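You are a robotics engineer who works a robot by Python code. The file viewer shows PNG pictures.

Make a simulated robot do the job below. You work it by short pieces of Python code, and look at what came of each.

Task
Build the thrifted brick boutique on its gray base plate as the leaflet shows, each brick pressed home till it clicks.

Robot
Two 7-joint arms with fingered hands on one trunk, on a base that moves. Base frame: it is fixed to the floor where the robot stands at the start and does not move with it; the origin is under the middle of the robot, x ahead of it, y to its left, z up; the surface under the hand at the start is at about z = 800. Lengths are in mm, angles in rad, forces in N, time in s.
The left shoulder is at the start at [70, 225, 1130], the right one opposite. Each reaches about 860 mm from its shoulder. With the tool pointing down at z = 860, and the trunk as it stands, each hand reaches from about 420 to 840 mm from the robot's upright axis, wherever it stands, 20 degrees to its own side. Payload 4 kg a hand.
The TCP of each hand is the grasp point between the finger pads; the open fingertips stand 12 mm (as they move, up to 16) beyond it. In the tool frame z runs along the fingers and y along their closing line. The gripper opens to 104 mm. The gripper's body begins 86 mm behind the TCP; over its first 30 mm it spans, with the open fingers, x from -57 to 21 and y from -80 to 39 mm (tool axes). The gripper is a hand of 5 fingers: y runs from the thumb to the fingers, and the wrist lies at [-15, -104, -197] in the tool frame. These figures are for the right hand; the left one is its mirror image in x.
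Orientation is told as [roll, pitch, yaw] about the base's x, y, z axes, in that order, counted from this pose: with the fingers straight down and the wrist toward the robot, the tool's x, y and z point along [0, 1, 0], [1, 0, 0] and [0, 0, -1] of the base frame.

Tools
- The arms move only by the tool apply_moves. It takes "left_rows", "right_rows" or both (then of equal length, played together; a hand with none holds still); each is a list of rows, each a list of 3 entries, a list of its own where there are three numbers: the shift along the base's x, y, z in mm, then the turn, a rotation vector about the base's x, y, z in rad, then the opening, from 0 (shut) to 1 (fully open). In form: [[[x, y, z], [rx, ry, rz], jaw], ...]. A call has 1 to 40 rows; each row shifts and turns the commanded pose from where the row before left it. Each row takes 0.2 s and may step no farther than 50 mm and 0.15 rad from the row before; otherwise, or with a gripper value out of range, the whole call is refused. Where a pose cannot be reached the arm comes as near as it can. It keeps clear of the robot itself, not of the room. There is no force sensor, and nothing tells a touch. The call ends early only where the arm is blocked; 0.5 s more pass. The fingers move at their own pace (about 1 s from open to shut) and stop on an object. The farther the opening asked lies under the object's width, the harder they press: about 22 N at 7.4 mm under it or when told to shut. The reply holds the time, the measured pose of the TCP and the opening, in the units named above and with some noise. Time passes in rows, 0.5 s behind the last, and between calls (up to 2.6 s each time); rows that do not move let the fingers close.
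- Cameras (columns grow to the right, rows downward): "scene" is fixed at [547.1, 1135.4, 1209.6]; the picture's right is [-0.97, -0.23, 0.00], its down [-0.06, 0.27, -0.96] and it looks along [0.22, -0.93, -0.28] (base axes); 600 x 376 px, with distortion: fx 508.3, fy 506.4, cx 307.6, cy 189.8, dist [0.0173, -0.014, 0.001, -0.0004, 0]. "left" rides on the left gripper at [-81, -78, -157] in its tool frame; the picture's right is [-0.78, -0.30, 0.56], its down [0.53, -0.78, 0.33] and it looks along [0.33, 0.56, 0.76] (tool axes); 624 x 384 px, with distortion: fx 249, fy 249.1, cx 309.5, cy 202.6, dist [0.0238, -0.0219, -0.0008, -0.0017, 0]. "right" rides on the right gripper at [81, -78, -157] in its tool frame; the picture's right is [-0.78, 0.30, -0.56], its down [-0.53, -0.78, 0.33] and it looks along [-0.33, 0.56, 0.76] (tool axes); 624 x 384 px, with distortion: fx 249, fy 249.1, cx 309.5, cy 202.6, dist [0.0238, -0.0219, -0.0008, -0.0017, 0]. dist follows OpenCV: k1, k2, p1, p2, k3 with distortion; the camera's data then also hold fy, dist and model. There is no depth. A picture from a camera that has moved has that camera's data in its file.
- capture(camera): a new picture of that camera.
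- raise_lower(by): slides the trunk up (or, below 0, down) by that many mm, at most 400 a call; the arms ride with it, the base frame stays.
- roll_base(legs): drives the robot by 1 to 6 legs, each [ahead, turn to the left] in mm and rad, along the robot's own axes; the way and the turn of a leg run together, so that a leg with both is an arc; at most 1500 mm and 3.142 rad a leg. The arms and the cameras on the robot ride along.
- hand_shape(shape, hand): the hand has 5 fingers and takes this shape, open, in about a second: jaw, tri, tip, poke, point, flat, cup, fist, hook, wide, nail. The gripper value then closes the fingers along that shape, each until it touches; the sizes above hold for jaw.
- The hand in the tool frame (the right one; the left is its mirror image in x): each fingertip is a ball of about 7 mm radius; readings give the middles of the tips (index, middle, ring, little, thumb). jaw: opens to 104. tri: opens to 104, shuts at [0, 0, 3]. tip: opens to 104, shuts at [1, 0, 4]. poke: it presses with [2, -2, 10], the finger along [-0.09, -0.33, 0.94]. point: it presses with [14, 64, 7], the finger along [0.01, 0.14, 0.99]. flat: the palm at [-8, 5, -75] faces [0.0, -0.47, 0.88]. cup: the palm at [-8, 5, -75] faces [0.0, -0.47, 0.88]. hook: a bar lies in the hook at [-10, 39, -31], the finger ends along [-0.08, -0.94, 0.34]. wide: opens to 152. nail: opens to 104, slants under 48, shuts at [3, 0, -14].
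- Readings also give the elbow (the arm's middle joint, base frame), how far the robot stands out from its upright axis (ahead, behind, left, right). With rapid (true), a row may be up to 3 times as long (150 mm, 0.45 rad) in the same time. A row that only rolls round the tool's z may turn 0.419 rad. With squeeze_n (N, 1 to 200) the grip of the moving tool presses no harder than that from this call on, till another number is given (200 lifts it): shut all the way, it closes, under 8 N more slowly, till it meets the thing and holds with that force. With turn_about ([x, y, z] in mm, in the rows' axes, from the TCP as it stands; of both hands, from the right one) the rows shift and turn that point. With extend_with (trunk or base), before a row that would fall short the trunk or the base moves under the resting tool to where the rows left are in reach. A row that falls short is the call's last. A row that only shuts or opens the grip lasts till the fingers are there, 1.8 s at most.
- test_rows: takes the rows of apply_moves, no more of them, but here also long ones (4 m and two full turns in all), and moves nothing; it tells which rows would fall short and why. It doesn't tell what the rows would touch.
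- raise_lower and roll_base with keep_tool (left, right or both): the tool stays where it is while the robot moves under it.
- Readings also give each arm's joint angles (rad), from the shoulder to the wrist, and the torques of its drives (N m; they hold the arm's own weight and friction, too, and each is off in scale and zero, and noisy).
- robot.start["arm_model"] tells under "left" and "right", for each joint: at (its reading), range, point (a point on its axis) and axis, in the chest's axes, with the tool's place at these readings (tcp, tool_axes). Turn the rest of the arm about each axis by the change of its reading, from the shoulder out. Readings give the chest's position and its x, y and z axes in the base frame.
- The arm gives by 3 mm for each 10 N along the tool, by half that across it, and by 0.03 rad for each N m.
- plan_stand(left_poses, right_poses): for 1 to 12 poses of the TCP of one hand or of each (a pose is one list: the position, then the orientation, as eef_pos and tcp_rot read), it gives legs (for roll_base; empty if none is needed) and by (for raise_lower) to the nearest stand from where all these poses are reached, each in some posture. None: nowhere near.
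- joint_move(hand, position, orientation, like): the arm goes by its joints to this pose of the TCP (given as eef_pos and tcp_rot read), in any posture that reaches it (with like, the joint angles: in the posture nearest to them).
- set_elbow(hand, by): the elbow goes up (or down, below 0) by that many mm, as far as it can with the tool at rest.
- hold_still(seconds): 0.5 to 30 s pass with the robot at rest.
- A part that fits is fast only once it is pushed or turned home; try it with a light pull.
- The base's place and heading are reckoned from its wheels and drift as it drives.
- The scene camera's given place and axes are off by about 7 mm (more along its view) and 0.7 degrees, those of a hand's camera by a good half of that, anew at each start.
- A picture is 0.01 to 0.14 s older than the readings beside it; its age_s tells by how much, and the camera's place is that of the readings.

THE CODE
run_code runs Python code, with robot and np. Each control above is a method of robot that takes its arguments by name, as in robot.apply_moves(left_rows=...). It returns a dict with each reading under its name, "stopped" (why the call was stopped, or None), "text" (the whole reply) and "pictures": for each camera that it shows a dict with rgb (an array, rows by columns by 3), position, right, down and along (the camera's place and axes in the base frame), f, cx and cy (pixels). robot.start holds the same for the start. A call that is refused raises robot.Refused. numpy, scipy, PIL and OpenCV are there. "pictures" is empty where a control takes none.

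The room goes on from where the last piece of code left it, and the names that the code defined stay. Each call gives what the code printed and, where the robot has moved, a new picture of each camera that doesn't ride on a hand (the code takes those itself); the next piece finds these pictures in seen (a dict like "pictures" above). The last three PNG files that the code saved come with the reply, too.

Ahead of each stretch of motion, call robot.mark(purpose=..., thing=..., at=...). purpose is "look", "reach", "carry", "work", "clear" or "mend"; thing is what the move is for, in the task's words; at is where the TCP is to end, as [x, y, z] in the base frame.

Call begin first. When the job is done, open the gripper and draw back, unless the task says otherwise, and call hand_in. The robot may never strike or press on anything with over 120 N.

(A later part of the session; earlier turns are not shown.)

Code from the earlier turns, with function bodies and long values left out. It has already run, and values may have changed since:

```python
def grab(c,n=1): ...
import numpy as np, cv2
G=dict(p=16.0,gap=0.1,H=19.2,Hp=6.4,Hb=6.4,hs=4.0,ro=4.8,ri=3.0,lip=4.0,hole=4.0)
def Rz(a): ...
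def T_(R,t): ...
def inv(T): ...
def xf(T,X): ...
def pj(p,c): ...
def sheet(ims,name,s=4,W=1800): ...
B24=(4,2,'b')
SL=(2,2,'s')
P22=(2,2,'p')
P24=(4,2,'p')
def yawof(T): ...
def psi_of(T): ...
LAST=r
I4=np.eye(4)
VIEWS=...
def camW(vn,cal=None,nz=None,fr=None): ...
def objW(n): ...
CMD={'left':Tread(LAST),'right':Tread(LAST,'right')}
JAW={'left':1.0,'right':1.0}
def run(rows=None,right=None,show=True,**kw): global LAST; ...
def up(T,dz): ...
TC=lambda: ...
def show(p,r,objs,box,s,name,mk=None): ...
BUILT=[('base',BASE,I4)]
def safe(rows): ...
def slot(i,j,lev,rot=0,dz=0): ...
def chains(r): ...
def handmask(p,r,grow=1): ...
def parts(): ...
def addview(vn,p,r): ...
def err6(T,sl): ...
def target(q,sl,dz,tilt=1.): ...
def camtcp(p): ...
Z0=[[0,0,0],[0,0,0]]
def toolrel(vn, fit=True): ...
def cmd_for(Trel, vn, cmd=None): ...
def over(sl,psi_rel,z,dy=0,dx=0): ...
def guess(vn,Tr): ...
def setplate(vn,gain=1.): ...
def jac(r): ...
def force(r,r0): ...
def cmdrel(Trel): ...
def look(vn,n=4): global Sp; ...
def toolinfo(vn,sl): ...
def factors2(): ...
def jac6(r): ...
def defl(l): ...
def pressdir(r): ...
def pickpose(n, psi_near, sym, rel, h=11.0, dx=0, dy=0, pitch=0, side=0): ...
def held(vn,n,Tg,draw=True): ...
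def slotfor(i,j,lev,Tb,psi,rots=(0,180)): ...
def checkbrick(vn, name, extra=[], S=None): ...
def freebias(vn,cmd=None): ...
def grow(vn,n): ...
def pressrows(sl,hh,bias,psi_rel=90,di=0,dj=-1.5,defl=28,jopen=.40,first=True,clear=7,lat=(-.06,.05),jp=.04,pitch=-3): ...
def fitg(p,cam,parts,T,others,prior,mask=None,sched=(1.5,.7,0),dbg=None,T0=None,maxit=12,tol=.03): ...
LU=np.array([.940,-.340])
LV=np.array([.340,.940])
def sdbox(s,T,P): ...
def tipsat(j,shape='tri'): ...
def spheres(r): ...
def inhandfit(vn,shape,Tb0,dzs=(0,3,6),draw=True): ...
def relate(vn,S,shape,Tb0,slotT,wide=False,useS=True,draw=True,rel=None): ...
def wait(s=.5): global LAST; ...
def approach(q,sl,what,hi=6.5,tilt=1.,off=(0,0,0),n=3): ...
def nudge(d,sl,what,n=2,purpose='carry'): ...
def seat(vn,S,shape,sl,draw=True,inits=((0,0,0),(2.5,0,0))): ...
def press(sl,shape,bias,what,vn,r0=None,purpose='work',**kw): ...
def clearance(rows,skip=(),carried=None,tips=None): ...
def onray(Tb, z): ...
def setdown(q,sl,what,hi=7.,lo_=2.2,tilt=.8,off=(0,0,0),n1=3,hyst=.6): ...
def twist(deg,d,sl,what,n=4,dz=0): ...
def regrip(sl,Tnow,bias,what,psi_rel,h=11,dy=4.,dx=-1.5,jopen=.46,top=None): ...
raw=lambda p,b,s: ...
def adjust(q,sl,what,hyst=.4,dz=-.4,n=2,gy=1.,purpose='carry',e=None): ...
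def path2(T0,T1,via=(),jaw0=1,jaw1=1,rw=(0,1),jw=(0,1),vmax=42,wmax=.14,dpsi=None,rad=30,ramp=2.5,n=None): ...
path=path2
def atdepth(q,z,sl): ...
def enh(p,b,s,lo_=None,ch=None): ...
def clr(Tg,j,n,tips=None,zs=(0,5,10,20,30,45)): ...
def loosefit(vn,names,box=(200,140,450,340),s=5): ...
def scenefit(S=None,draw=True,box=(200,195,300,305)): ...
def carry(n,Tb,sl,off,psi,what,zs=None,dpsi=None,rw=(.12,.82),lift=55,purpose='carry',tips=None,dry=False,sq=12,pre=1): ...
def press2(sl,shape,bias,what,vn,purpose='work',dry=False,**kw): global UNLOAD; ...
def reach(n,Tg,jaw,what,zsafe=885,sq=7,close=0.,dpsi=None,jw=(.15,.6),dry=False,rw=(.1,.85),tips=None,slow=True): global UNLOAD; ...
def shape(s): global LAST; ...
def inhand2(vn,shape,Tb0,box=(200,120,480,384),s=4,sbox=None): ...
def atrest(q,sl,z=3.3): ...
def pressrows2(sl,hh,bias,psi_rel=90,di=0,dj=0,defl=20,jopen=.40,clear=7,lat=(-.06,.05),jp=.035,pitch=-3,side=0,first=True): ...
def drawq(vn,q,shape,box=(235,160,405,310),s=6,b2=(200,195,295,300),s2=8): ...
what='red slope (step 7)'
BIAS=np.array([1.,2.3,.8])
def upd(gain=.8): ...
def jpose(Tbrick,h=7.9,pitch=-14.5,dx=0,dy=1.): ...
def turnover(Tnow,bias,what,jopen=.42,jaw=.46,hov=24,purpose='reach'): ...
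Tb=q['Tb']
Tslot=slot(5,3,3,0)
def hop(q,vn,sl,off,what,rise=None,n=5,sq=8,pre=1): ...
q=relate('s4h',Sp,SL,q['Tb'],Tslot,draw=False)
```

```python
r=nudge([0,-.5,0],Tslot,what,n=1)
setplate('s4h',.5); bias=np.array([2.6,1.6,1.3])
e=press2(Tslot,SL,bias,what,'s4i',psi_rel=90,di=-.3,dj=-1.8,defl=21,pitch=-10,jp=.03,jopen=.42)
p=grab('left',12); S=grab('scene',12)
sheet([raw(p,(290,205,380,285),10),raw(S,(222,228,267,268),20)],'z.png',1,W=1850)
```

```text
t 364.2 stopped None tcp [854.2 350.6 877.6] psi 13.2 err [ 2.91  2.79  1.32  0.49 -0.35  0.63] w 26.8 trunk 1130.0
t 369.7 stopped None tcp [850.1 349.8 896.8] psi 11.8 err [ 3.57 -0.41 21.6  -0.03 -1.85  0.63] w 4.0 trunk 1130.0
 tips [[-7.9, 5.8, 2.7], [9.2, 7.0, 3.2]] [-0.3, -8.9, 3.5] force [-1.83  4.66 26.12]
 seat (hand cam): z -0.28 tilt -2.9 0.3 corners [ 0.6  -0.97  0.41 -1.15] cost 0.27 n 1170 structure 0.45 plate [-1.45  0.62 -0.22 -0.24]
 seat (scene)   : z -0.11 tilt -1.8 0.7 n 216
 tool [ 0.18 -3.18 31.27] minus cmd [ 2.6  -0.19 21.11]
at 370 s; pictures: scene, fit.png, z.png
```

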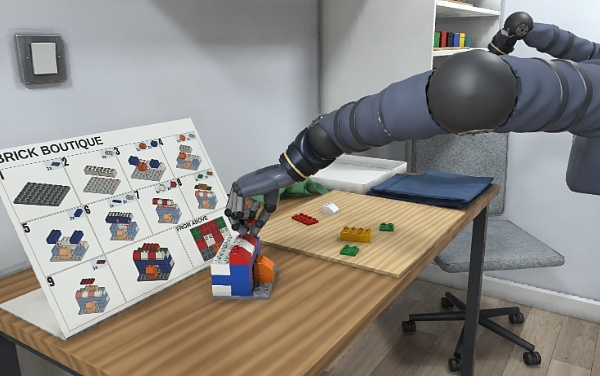

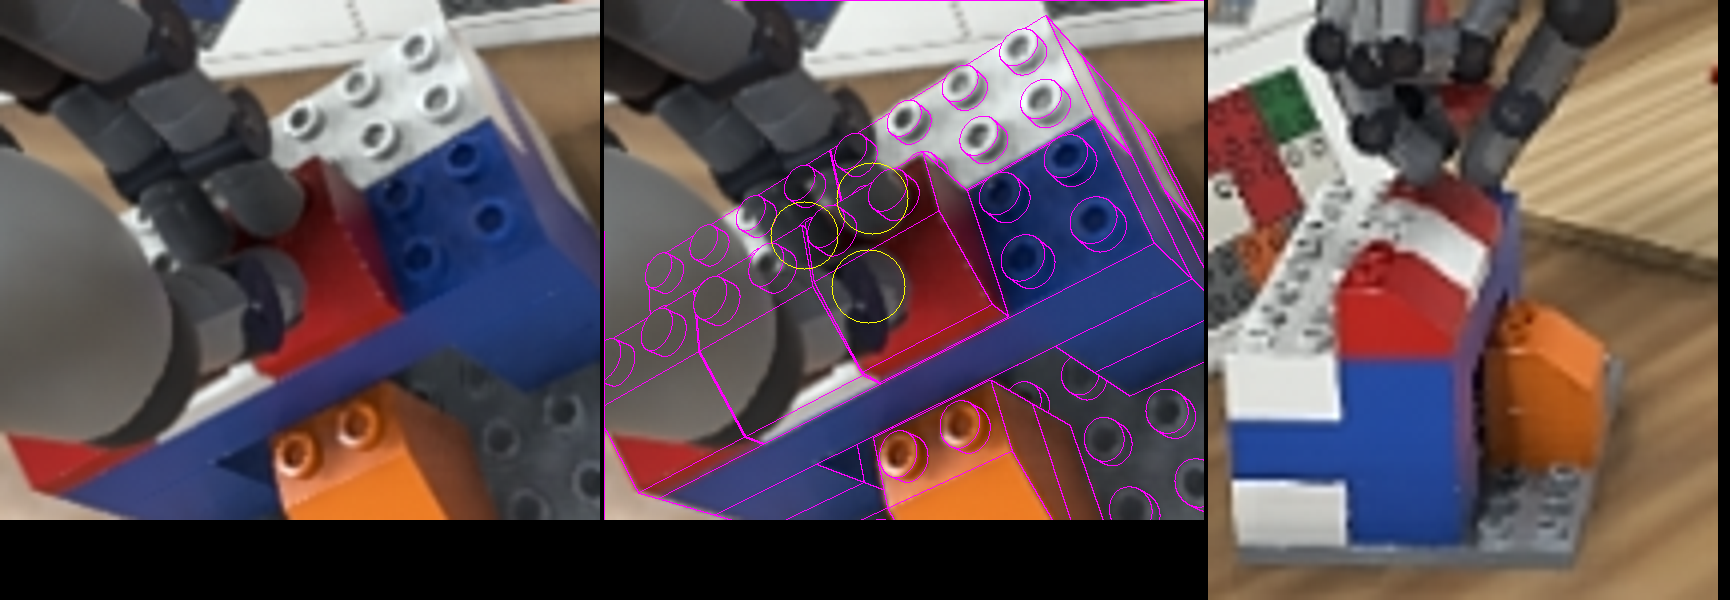

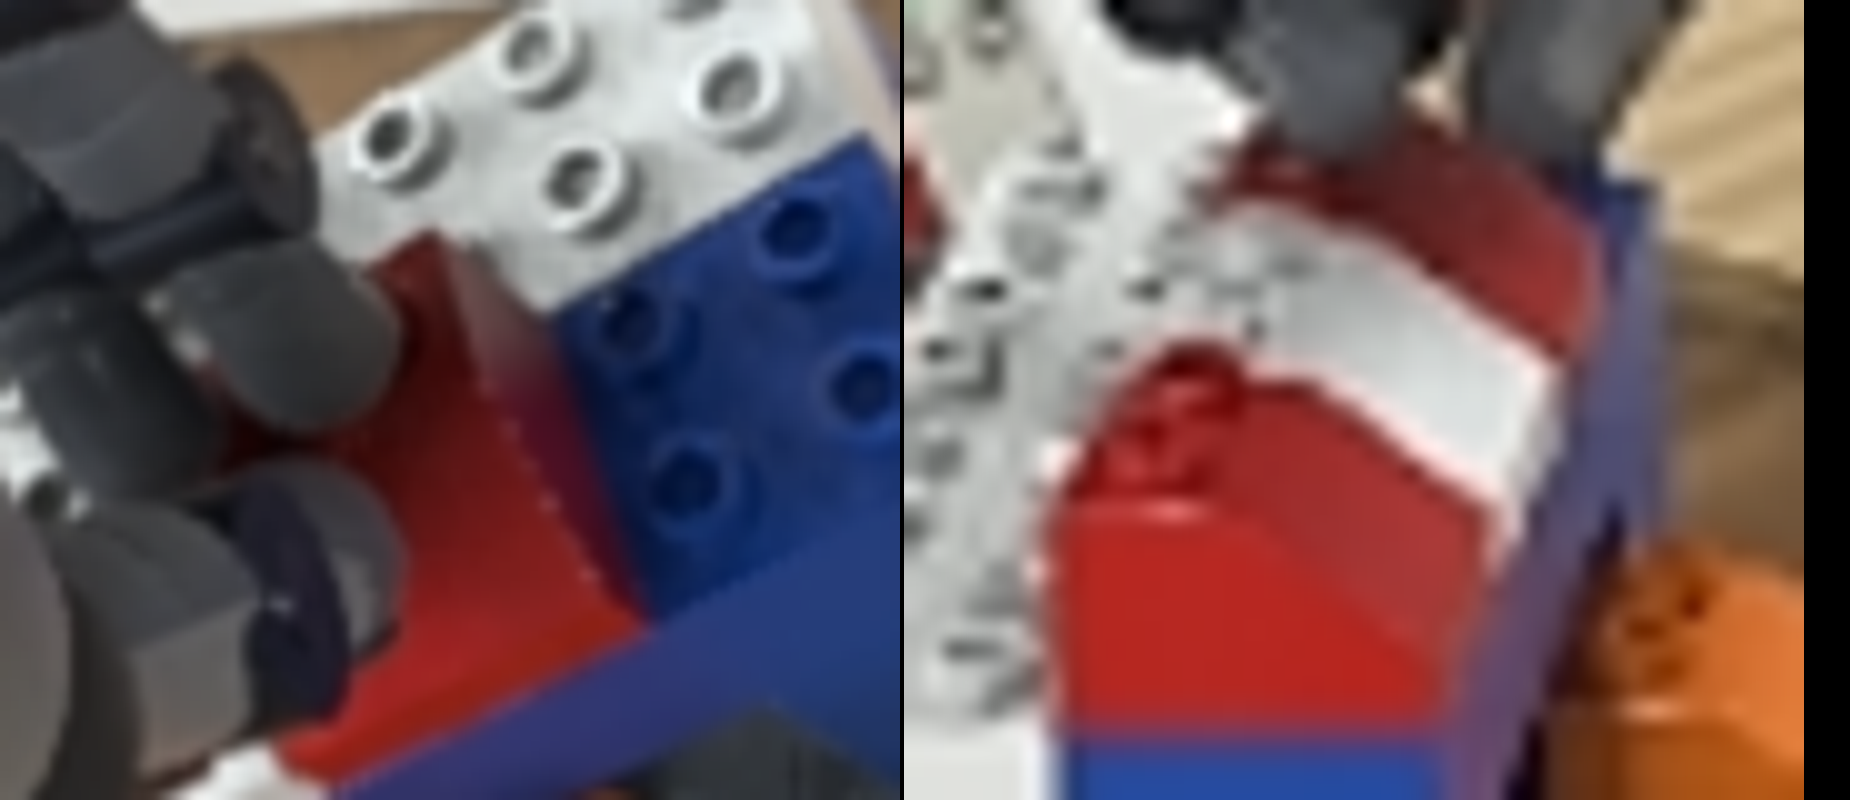

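```python
BUILT.append(('rs2',SL,Tslot)); setplate('s4i',.4)
Tg=pickpose('ws1',-101,180,0,h=11,dx=3,dy=1.5); print(psi_of(Tg),clr(Tg,.47,'ws1'))
Tstage=T_(I4[:3,:3],[3,4,0])@slot(7,5,3,90); Tb_=inv(Tg)@objW('ws1'); Tw=objW('base')@up(Tstage,4.3)@inv(Tb_); print('stage psi',psi_of(Tw))
def clb(T,j,names=('rs2','ws2','w4','b28','rs1','w5')):
    P,R=spheres(tipsat(j)); P=xf(T,P); u=P[:,:2]@LU; v=P[:,:2]@LV; dl=np.hypot(np.maximum((777+.584*(P[:,2]-801)-u)*.864,0),np.maximum(497-v,0))-R
    return {**{n:round(float((sdbox(s,objW('base')@t,P)-R).min()),1) for n,s,t in BUILT if n in names},'leaf':round(float(dl.min()))}
Tj=jpose(up(Tstage,4.3)); Tf=jpose(up(slot(7,3,3,0),3.3))
for j in(.2,.4): print(j,clb(Tw,j))
for j in(.25,.46): print('j',j,psi_of(Tj),clb(Tj,j))
rows=path(CMD['left'],up(Tg,110),dpsi=psi_of(Tg)-psi_of(CMD['left']),n=5)+path(up(Tg,110),Tg,n=1)+path(Tg,up(Tg,100),n=1)+path(up(Tg,100),up(Tw,40),dpsi=psi_of(Tw)-psi_of(Tg),n=8)+path(up(Tw,40),Tw,n=1)+path(Tw,up(Tw,30),n=1)+path(up(Tw,30),up(Tj,30),dpsi=90,n=6)+path(up(Tj,30),Tj,n=1)+path(Tj,up(Tj,30),n=1)+path(up(Tj,30),up(Tf,20),dpsi=-90,n=6)
print(robot.test_rows(left_rows=rows)['text'])
```

```text
-101.46758006961186 {}
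stage psi 11.0023031482812
0.2 {'w5': 33.9, 'w4': 4.2, 'b28': 5.0, 'ws2': 35.5, 'rs1': 52.2, 'rs2': 7.0, 'leaf': 52}
0.4 {'w5': 36.7, 'w4': 6.0, 'b28': 4.2, 'ws2': 35.5, 'rs1': 52.2, 'rs2': 7.0, 'leaf': 44}
j 0.25 101.0023031482812 {'w5': 23.9, 'w4': -0.3, 'b28': 10.0, 'ws2': 17.5, 'rs1': 47.8, 'rs2': 2.7, 'leaf': 9}
j 0.46 101.0023031482812 {'w5': 18.7, 'w4': 8.7, 'b28': 12.2, 'ws2': 9.3, 'rs1': 37.8, 'rs2': 3.2, 'leaf': 9}
left hand would fall short: row 24 (row 24: the arm is stretched; short by 11.0 mm and 0.0 rad; another posture of the arm reaches the last pose; with extend_with the robot looks for a place from which the rows are in reach)
left fingertips at the last pose, as now bent (base frame): [[869.0, 315.0, 898.0], [867.0, 332.0, 898.0], [836.0, 342.0, 951.0], [831.0, 353.0, 957.0], [853.0, 320.0, 894.0]]
at 370 s; pictures: scene
```

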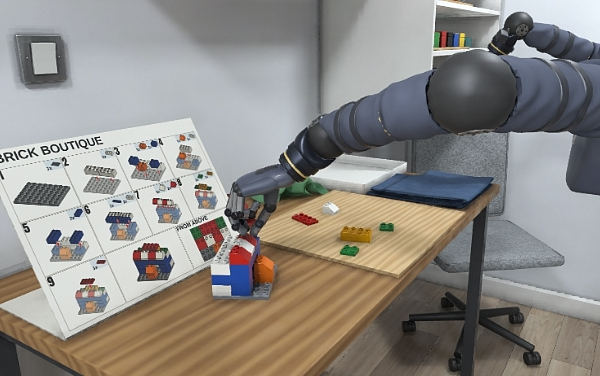

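```python
what='white slope (step 7)'
Py=T_(Rz(-np.pi/2),[-G['p']-1,0,G['H']])
Tw=objW('y')@up(Py,4)@inv(Tb_); print('pedestal psi',psi_of(Tw),Tw[:3,3])
r=reach('ws1',Tg,.47,what,zsafe=942,sq=7)
Tb=held('s5a','ws1',Tg); print(np.round(xf(inv(Tb),np.array(LAST['left_fingertips']))[[0,1,4]],1))
```

```text
pedestal psi -91.00309731991088 [675.51 136.05 847.15]
 clearance {'leaflet': 94.9, 'built ws2': 6.4}
t 376.4 stopped None tcp [780.4 -29.1 823.4] psi -101.0 err [ 1.91 -0.25 -0.46 -0.35 -0.28  0.51] w 27.1 trunk 1131.8
26 rows; tips [[-8.8, 20.2, 4.2], [8.4, 19.5, 3.8], [25.0, -6.6, -57.1], [36.8, -8.2, -64.0], [0.2, -23.0, 3.3]]
 in hand [-2.92 -2.13 12.97] turn [-0.53 -0.15  0.37] planned [-3.  -1.5 14.3] cost 0.43
[[ 22.5  -5.8   8.6]
 [ 21.6  11.4   9. ]
 [-20.8   3.    9.9]]
at 376 s; pictures: scene, fit.png
```

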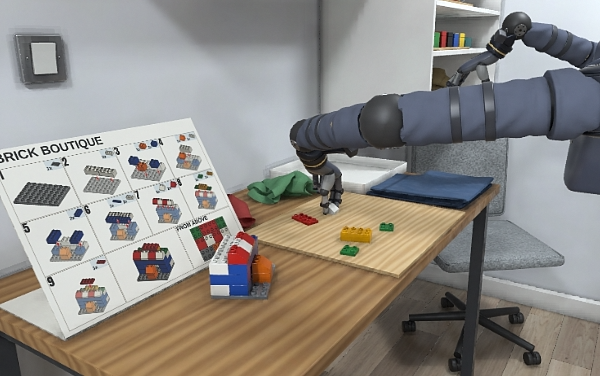

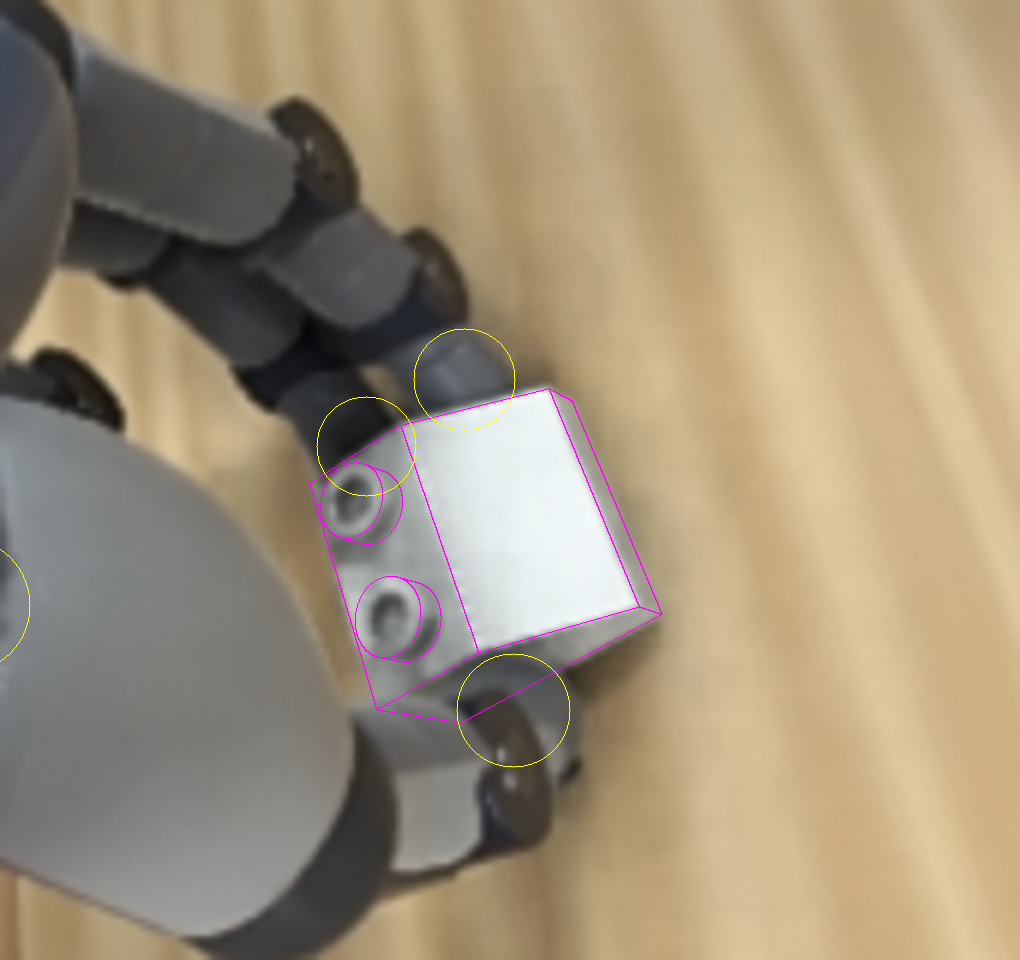

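```python
Tb=onray(Tb,13.4); BIAS=np.array([1.8,.5,0.])
r=carry('ws1',Tb,inv(objW('base'))@objW('y')@Py,[0,0,14],-91,what,lift=45,zs=objW('y')[2,3]+19+14+13+22)
def rel_y(vn,Tb0=None,Trel0=None,depth=None,rest=None,box=(240,160,420,320)):
    p=look(vn); mk=VIEWS[vn]['mask']; C0=inv(camW(vn))@objW('y'); Ts=inv(TC())@Tb0 if Trel0 is None else C0@Trel0
    my=fitg(p,'left',[(B24,I4)],C0,[(SL,Ts)],[3,3,.8,.004,.004,.03],mk,(2,1.2,.6,0)); Cy=my['T']
    if Trel0 is not None: Ts=Cy@Trel0
    ms=fitg(p,'left',[(SL,I4)],Ts,[(B24,Cy)],[3,3,3,.06,.06,.05],mk,(1.5,.8,.4,0)); my=fitg(p,'left',[(B24,I4)],Cy,[(SL,ms['T'])],[3,3,.8,.004,.004,.03],mk,(0,0),T0=C0); Cy=my['T']
    T=inv(Cy)@ms['T']; print(' free fit',err6(T,Py),'in hand',(TC()@ms['T'])[:3,3],'cost %.2f %.2f'%(ms['cost'],my['cost']),'yellow vs map',err6(Cy,C0)[[0,1,2,5]])
    if depth: T=inv(Cy)@inv(TC())@onray(TC()@ms['T'],depth)
    if rest: c=inv(Cy)[:3,3]; T[:3,3]=c+(T[:3,3]-c)*(Py[2,3]+rest-c[2])/(T[2,3]-c[2])
    Tb=TC()@Cy@T; print(' used',err6(T,Py),'in hand',Tb[:3,3],'tips',np.round(xf(inv(Tb),np.array(LAST['left_fingertips']))[[0,1,4]],1).tolist())
    c=pj(Sp,xf(inv(camW('S0')),objW('y')[:3,3][None]))[0].astype(int)
    sheet([show(p,LAST,[(B24,Cy),(SL,Cy@T)],box,6,None),raw(Sp,(c[0]-30,c[1]-55,c[0]+40,c[1]+15),10)],'fit.png',1,W=1850)
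    return dict(T=T,Tb=Tb,tool=inv(Cy)@inv(TC()))
def cmd_y(q,Trel):
    Wy=objW('y'); Tt=Wy@q['tool']; Tn=Wy@Trel; c=CMD['left']; return T_(Tn[:3,:3]@Tt[:3,:3].T@c[:3,:3],c[:3,3]+Tn[:3,3]-Tt[:3,3])
q=rel_y('s5b',Tb0=Tb,depth=13.4)
```

```text
hover psi -90.6
 clearance {'leaflet': 159.7, 'y': 9.6}
t 379.7 stopped None tcp [676.1 135.5 856.1] psi -90.3 err [ 2.69  0.49 -0.14 -0.18 -0.47  0.33] w 24.4 trunk 1130.7
14 rows; tips [[-9.3, 19.3, 3.9], [8.4, 19.5, 3.8], [25.1, -4.4, -66.1], [36.9, -5.9, -71.5], [0.2, -23.0, 3.3]]
 free fit [-0.27  1.58 15.55  1.25  0.67 -0.19] in hand [-3.01 -1.99 12.61] cost 0.44 0.37 yellow vs map [-2.25  1.89 -0.51  0.43]
 used [ 0.07  1.95 14.76  1.25  0.67 -0.19] in hand [-2.65 -1.64 13.4 ] tips [[20.9, -6.4, 9.7], [21.0, 11.3, 9.6], [-21.4, 2.8, 9.9]]
at 380 s; pictures: scene, fit.png
```

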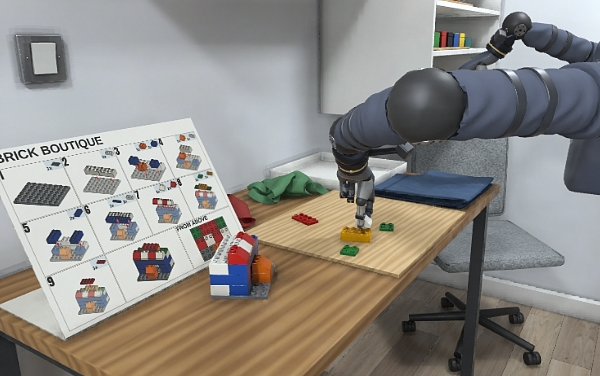

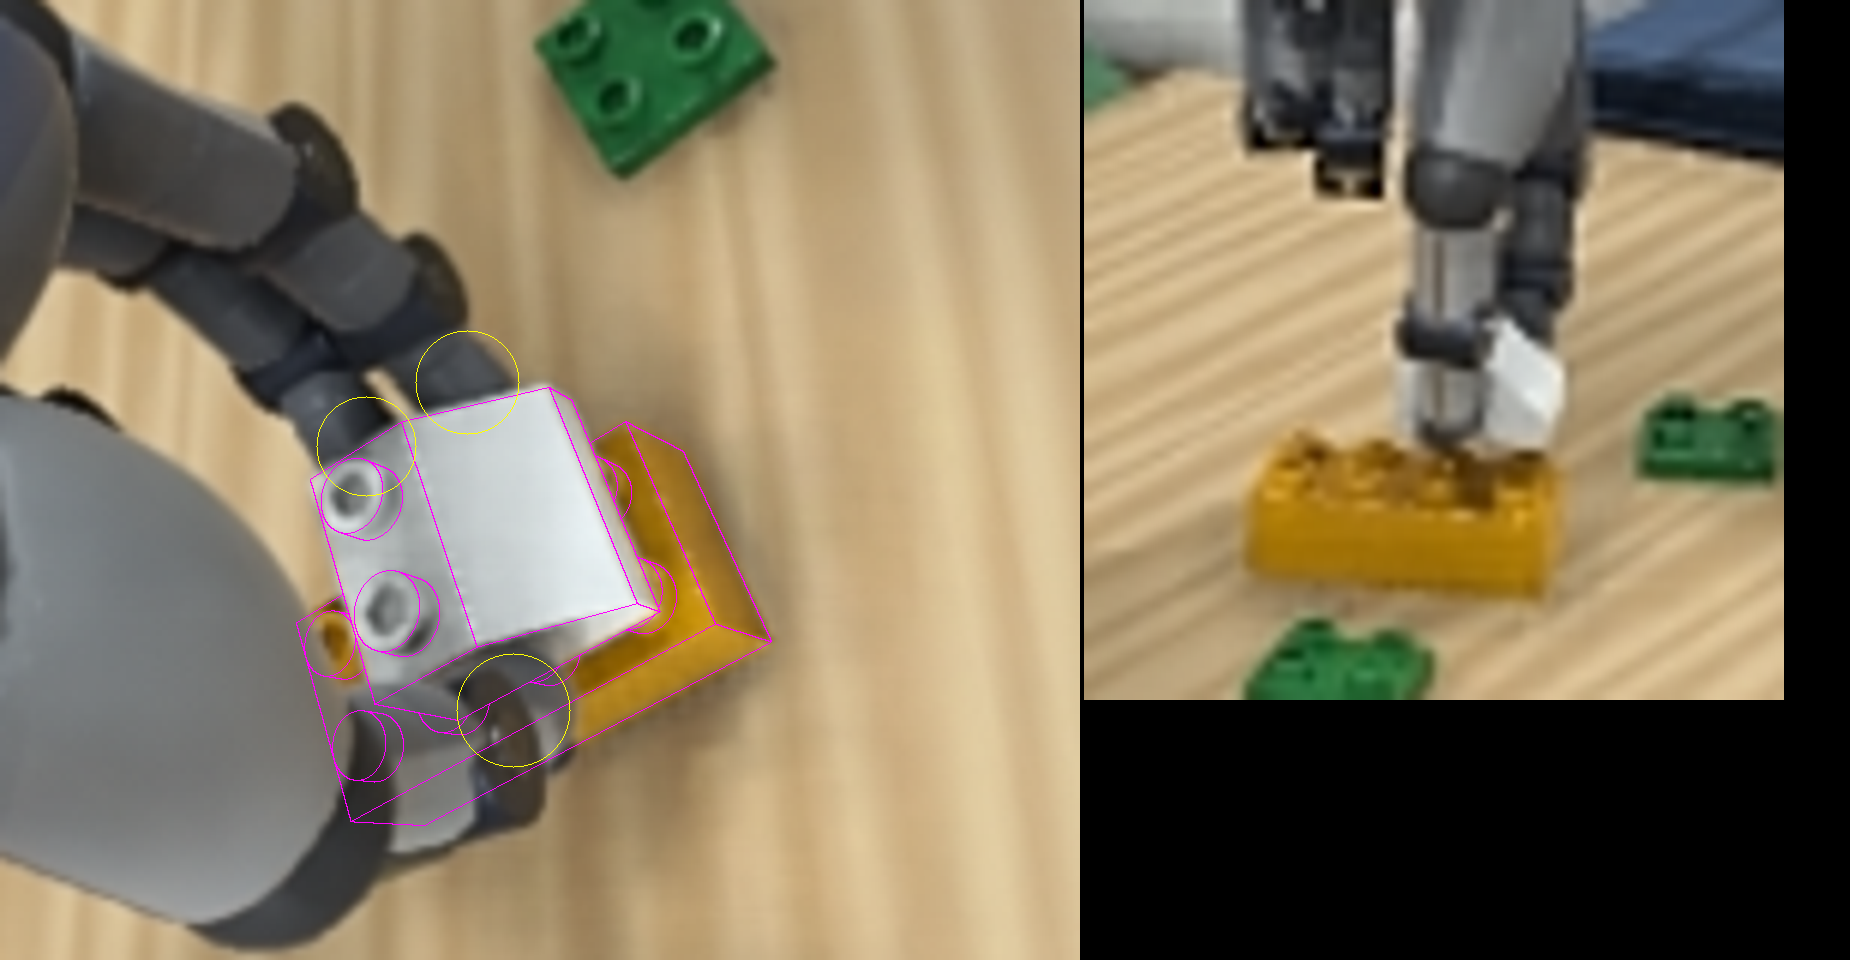

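```python
j=JAW['left']; T1=cmd_y(q,T_(I4[:3,:3],[-.7,0,3.3])@Py@inv(q['Tb']))
rows=path(CMD['left'],up(T1,4),jaw0=j,jaw1=j,n=2)+path(up(T1,4),T1,jaw0=j,jaw1=j,n=2); safe(rows)
robot.mark(purpose='carry',thing=what,at=(T1[:3,3]+BIAS).tolist()); r=run(rows)
q=rel_y('s5c',Tb0=q['Tb'],depth=13.4)
assert np.abs(err6(q['T'],Py)[:2]).max()<3 and err6(q['T'],Py)[2]<5.5
Yb=inv(objW('base'))@objW('y')
r=turnover(Yb@T_(Rz(yawof(q['T'])),np.r_[q['T'][:2,3],Py[2,3]+4.2]),np.array([2.4,1.,0.]),what,jopen=.42)
q=rel_y('s5d',Trel0=q['T'],rest=4.1)
```

```text
t 380.9 stopped None tcp [674.  136.3 844.6] psi -89.9 err [ 2.94  1.02 -0.14  0.25 -0.41  0.55] w 24.4 trunk 1131.4
 free fit [-0.31 -0.89  4.52 -0.74  0.23  0.6 ] in hand [-3.1  -1.91 12.65] cost 0.43 0.36 yellow vs map [-1.13  1.49 -0.6  -0.12]
 used [ 0.01 -0.55  3.76 -0.74  0.23  0.6 ] in hand [-2.77 -1.58 13.4 ] tips [[20.9, -6.3, 9.5], [20.9, 11.4, 9.7], [-21.5, 2.7, 10.1]]
 tips over studs by 7.9420819813400385
 clearance {'leaflet': 207.8, 'y': 6.7}
t 385.6 stopped None tcp [673.7 137.1 868.1] psi 0.1 err [ 4.    0.5  -0.39  0.11 -0.23  0.49] w 45.7 trunk 1132.8
 free fit [ 0.54 -0.96  4.66 -1.16 -0.47  1.36] in hand [  0.51 -12.35  33.76] cost 0.43 0.31 yellow vs map [-2.06  1.45 -0.09 -0.12]
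 used [ 0.26 -0.6   4.1  -1.16 -0.47  1.36] in hand [  0.78 -12.13  34.4 ] tips [[10.5, 32.0, 40.8], [-6.3, 33.1, 40.8], [0.7, -27.4, 25.1]]
at 386 s; pictures: scene, fit.png
```

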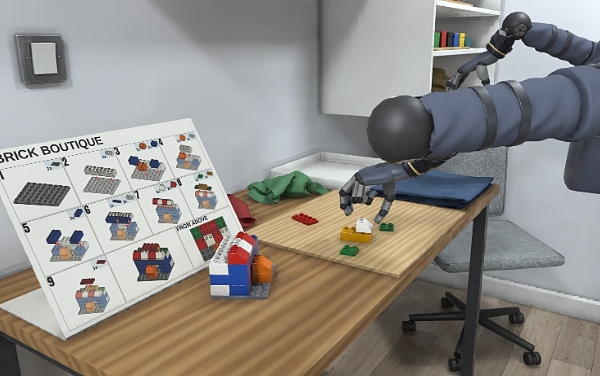

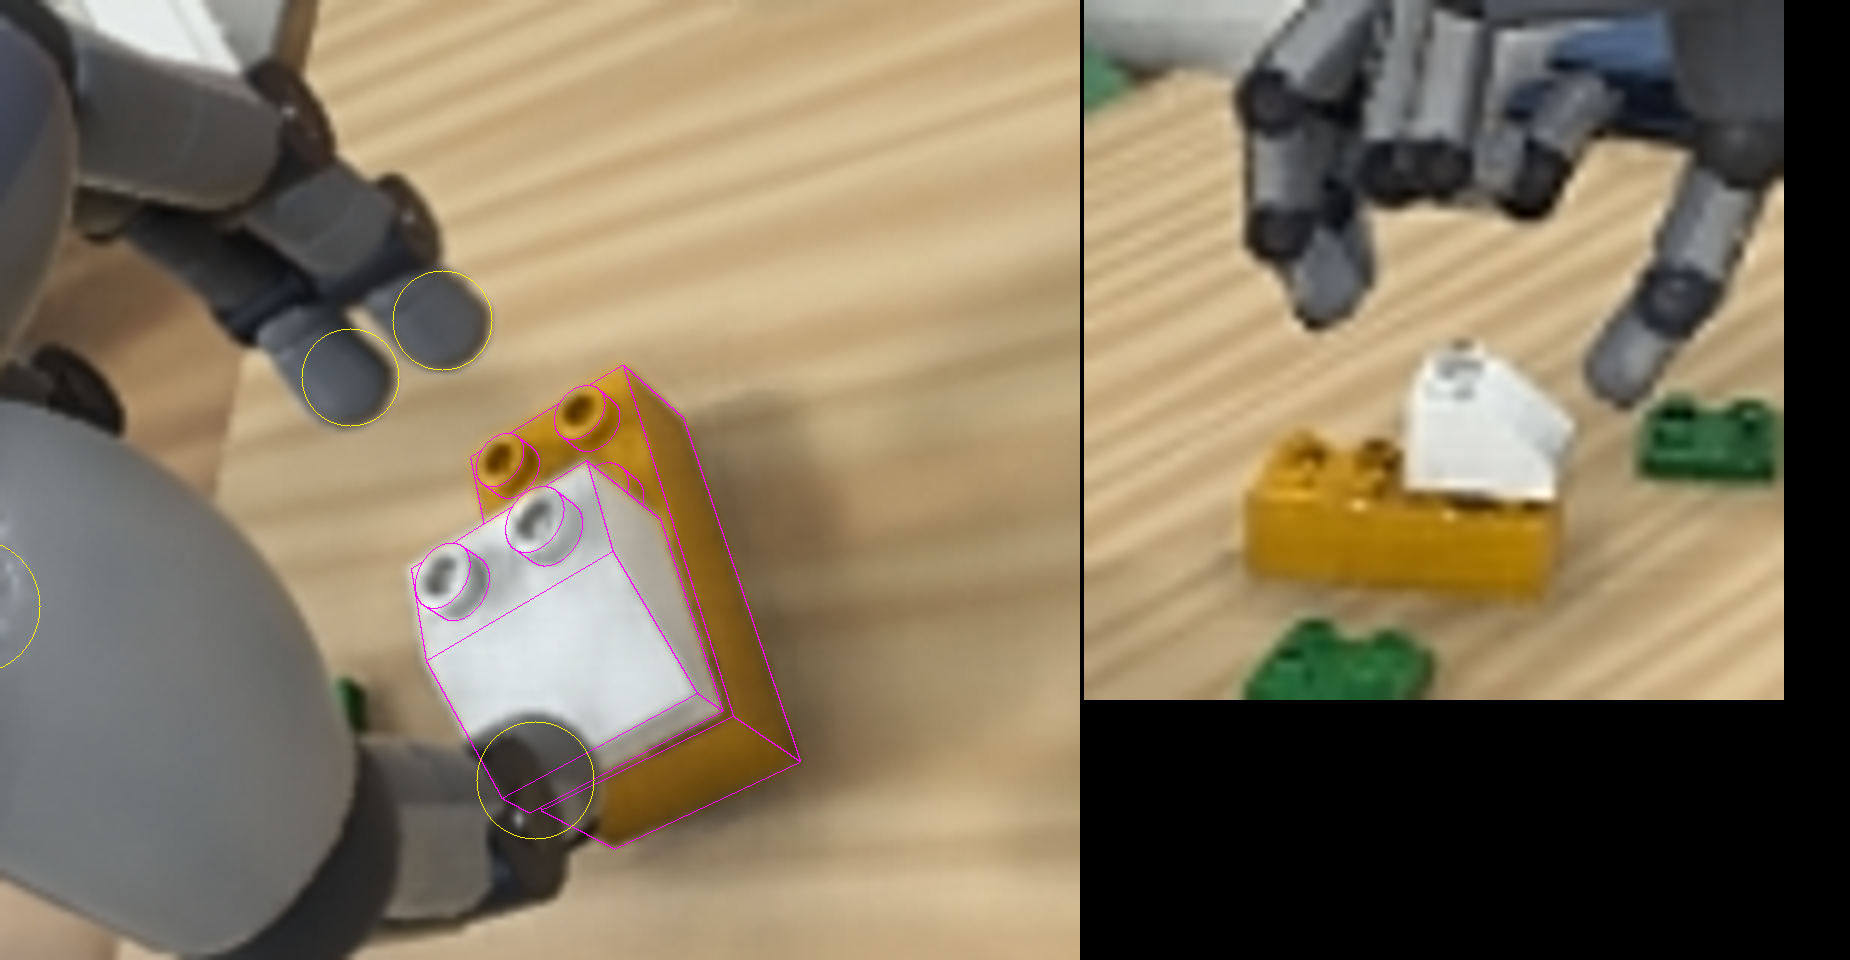

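```python
Tl=T_(Rz(yawof(q['T'])),q['T'][:3,3]); Trel=inv(objW('y'))@jpose(Yb@Tl); T1=cmd_y(q,Trel); T1[2,3]-=.8; j=JAW['left']; print(T1[:3,3]-CMD['left'][:3,3])
rows=path(CMD['left'],T1,[np.r_[T1[:2,3],CMD['left'][2,3]-6]],j,j,n=4,rad=4)+[Z0+[0.]]; safe(rows)
robot.mark(purpose='reach',thing=what,at=(objW('y')@Trel)[:3,3].tolist()); r=run(rows,squeeze_n=7); print(r['left_fingertips'])
q=rel_y('s5e',Trel0=Tl,rest=4.1)
```

```text
[ -2.9    0.93 -25.7 ]
t 388.2 stopped None tcp [670.2 139.2 842.5] psi -0.1 err [ 3.4   1.67 -0.29  0.48 -0.41  0.23] w 25.1 trunk 1130.9
[[-8.8, 19.5, 4.2], [8.1, 19.6, 4.0], [25.0, -6.7, -60.4], [35.5, -7.9, -65.2], [0.4, -23.0, 2.6]]
 free fit [-0.16 -0.12  3.23  2.82 -0.83  0.56] in hand [-0.88 -2.36 10.89] cost 0.29 0.24 yellow vs map [-2.54  2.04 -0.38 -0.03]
 used [ 0.34 -0.81  4.1   2.82 -0.83  0.56] in hand [-1.36 -2.81  9.87] tips [[7.5, 20.7, 10.0], [-9.4, 20.6, 10.6], [-1.5, -21.3, 3.0]]
at 388 s; pictures: scene, fit.png
```

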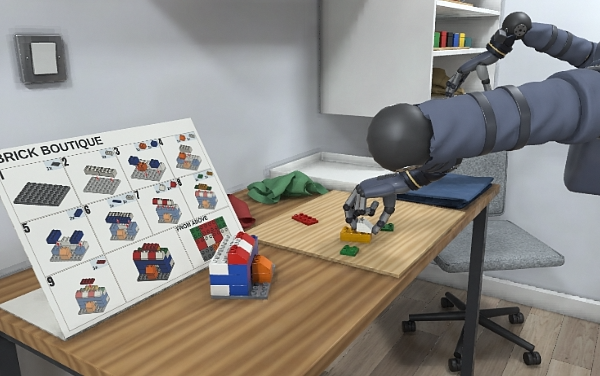

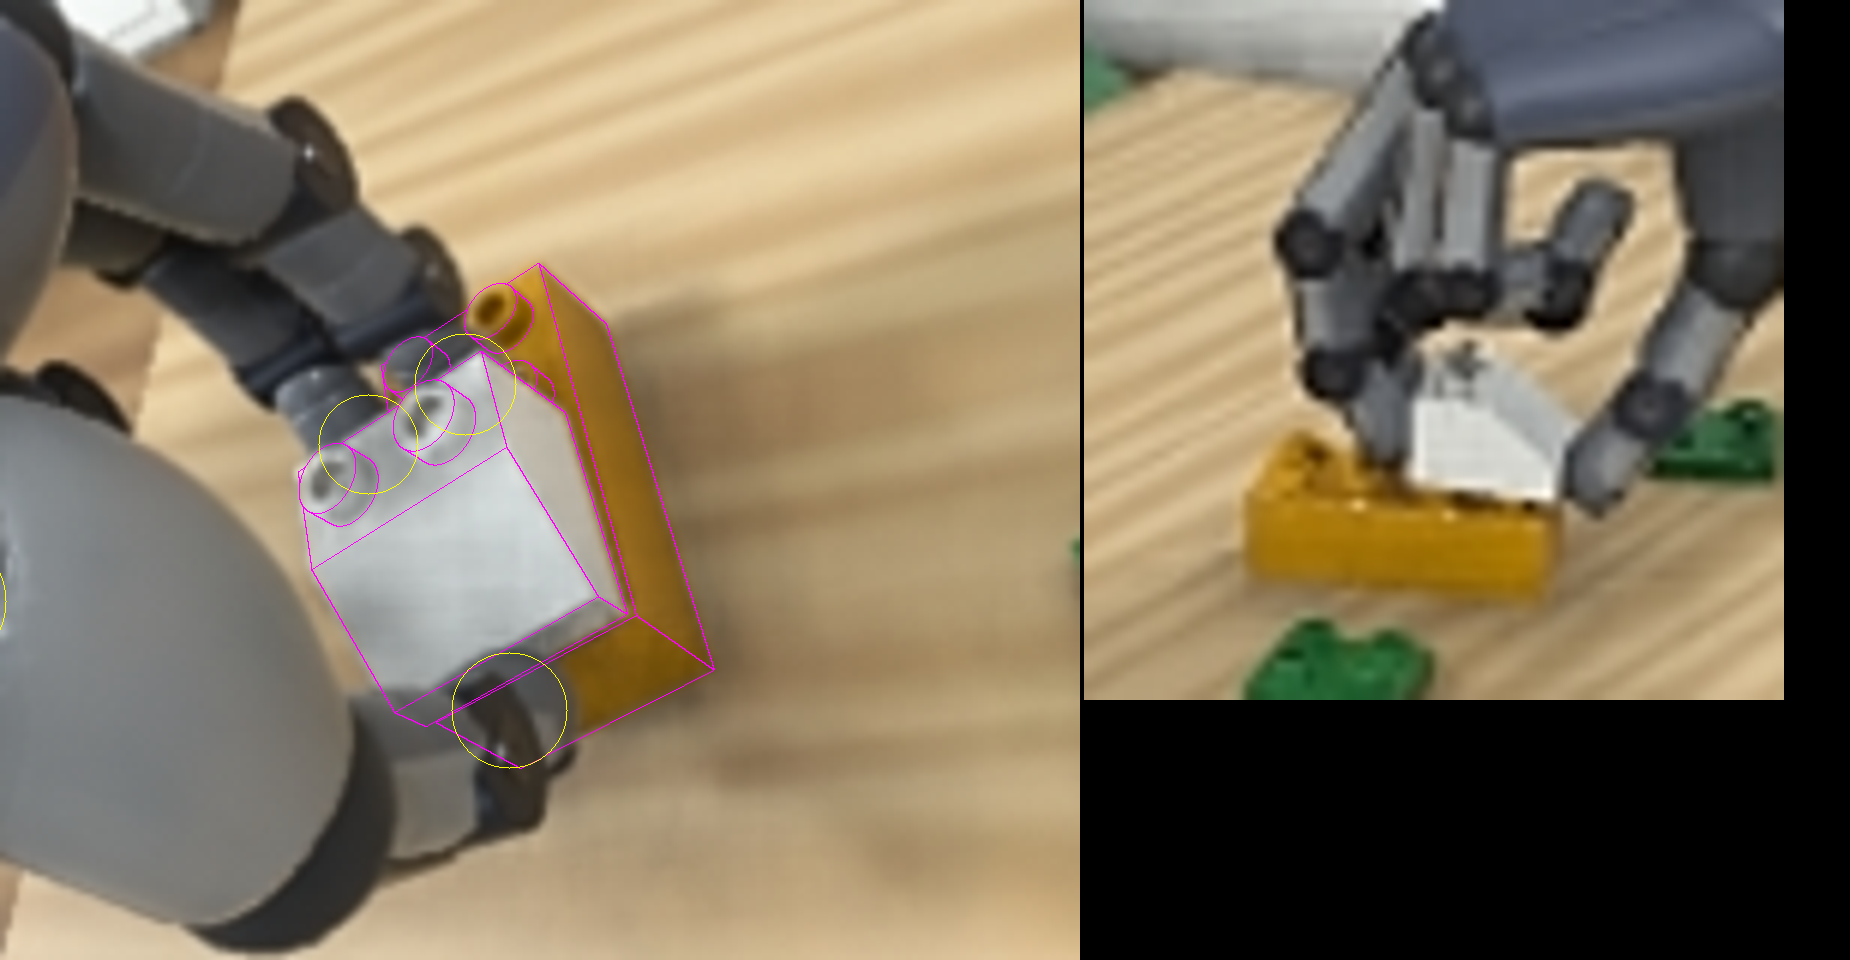

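```python
import inspect
names=['pickpose','clr','clb','reach','held','inhand2','loosefit','shape','onray','slot','slotfor','carry','hop','look','relate','drawq','atdepth','atrest','toolinfo','setplate','upd','scenefit','setdown','adjust','nudge','press2','checkbrick','jpose','turnover','rel_y','cmd_y','cmd_for','path','run','safe','clearance','wait','up','grab','raw','enh','sheet']
print(upd())
print(CMD.round(2) if hasattr(CMD,'round') else CMD, JAW)
print({k:(v if not hasattr(v,'shape') else v.round(2)) for k,v in q.items()} if isinstance(q,dict) else q)
print(G)
print(SL,P22,P24,B24)
import dis
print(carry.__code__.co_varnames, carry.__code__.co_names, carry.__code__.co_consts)
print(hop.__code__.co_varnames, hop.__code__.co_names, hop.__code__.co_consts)
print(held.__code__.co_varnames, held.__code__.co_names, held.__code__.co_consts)
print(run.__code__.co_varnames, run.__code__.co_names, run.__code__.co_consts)
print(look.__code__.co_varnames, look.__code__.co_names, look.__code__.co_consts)
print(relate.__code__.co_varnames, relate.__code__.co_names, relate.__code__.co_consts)
print(list(VIEWS.keys())[-6:])
```

```text
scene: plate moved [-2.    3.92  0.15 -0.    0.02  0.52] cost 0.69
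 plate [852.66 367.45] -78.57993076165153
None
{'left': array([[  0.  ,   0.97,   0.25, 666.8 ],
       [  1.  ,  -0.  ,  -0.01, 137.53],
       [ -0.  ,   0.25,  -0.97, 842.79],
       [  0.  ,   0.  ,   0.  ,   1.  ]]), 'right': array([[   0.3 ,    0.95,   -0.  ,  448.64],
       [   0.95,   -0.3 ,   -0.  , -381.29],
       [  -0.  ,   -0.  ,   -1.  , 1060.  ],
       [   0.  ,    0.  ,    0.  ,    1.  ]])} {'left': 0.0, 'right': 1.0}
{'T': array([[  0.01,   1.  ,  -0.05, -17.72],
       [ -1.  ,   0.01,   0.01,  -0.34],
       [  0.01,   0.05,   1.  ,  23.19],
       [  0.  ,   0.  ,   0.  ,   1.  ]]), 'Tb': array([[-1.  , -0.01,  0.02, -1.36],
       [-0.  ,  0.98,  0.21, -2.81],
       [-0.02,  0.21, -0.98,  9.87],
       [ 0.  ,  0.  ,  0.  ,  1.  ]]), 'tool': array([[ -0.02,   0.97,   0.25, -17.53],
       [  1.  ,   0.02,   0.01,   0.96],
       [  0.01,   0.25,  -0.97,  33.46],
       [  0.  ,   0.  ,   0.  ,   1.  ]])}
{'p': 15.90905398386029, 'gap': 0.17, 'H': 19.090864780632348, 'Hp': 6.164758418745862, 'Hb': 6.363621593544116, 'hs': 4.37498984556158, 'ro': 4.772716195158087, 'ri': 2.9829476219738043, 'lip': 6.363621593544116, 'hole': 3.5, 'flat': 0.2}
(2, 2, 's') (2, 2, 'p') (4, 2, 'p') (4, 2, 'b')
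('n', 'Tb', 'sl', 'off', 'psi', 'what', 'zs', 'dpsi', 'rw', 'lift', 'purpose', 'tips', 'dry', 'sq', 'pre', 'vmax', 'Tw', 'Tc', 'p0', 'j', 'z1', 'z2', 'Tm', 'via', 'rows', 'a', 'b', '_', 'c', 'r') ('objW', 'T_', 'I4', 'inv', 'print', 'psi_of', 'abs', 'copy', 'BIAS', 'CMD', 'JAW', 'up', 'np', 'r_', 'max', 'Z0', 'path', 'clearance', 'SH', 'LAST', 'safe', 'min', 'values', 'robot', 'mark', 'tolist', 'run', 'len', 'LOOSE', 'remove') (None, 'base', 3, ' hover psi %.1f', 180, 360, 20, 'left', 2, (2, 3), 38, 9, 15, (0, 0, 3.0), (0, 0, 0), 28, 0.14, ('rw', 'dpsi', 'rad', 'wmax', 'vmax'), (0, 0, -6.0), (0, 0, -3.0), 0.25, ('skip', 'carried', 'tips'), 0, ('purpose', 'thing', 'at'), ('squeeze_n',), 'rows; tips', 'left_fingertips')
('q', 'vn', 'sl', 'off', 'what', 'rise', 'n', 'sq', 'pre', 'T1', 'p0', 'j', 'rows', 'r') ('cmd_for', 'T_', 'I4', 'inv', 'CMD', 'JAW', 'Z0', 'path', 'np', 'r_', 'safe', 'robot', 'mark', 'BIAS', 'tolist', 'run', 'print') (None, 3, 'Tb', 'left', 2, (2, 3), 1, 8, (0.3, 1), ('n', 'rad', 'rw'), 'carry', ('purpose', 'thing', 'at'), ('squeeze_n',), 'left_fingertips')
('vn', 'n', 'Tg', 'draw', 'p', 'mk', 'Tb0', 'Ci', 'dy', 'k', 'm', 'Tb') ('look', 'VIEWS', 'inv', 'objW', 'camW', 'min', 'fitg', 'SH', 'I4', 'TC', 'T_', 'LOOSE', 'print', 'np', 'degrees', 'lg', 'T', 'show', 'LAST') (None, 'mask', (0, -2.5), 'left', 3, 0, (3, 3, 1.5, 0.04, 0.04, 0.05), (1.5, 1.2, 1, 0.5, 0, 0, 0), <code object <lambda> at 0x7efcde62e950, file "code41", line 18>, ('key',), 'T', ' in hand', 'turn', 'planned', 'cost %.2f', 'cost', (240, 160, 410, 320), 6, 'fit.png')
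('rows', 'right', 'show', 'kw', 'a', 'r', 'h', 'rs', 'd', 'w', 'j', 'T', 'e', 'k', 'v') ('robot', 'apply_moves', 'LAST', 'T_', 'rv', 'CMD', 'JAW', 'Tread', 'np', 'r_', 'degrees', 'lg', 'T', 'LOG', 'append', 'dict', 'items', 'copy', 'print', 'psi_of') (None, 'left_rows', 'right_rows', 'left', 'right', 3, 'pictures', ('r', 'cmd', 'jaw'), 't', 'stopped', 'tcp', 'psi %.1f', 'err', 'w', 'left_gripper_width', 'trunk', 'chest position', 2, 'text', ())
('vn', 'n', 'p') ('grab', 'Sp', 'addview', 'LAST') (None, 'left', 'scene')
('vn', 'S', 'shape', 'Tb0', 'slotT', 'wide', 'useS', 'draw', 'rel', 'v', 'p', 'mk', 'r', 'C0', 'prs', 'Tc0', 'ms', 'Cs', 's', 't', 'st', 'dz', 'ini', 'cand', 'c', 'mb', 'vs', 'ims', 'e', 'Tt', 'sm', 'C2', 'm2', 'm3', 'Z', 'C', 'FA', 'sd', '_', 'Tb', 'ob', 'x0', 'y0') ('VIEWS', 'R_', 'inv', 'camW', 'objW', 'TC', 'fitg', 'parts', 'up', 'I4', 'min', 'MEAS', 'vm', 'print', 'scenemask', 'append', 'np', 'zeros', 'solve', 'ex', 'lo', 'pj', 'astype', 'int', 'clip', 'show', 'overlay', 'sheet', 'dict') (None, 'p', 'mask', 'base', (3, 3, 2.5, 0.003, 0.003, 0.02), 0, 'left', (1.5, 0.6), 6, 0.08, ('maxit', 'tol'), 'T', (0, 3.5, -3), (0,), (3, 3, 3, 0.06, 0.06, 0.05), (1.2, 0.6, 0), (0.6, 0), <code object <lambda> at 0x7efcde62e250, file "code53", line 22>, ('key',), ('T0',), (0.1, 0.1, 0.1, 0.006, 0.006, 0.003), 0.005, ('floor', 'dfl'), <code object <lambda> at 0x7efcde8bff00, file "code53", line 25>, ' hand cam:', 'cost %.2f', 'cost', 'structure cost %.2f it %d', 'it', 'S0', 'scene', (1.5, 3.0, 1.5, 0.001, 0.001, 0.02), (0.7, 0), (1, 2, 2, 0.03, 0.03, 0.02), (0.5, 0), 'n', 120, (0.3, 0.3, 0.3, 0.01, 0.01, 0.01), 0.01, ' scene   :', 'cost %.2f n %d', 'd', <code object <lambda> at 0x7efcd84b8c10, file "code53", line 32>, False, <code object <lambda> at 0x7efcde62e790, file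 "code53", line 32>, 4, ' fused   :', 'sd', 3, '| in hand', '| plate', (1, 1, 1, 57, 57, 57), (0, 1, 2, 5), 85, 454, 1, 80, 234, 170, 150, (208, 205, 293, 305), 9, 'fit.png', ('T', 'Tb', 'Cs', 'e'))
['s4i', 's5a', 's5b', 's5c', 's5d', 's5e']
at 388 s; pictures: none, as the robot has not moved
```

```python
robot.mark(purpose='carry',thing=what,at=(CMD['left'][:3,3]+[0,0,9]).tolist())
r=run([[[0,0,4],[0,0,0],0.],[[0,0,5],[0,0,0],0.]],squeeze_n=8)
print(r['left_fingertips'])
look('s5f')
qq=rel_y('s5f',q['Tb'],None) if False else None
Tb=inhand2('s5f',SL,q['Tb'])
```

```text
t 389.0 stopped None tcp [669.  139.8 851.2] psi -0.1 err [ 2.2   2.27 -0.59  0.48 -0.41  0.23] w 26.3 trunk 1130.9
[[-8.6, 18.5, 3.5], [9.3, 19.6, 5.1], [25.0, -6.3, -64.4], [35.6, -5.6, -69.7], [0.9, -23.6, 2.5]]
 in hand [-1.39 -3.85  9.11] turn [ 0.54 -0.45  0.68] cost 0.33
 tips in brick frame  [[7.0, 20.8, 10.1], [-10.9, 21.8, 9.3], [-1.8, -20.8, 2.2]]
at 389 s; pictures: scene, fit.png
```

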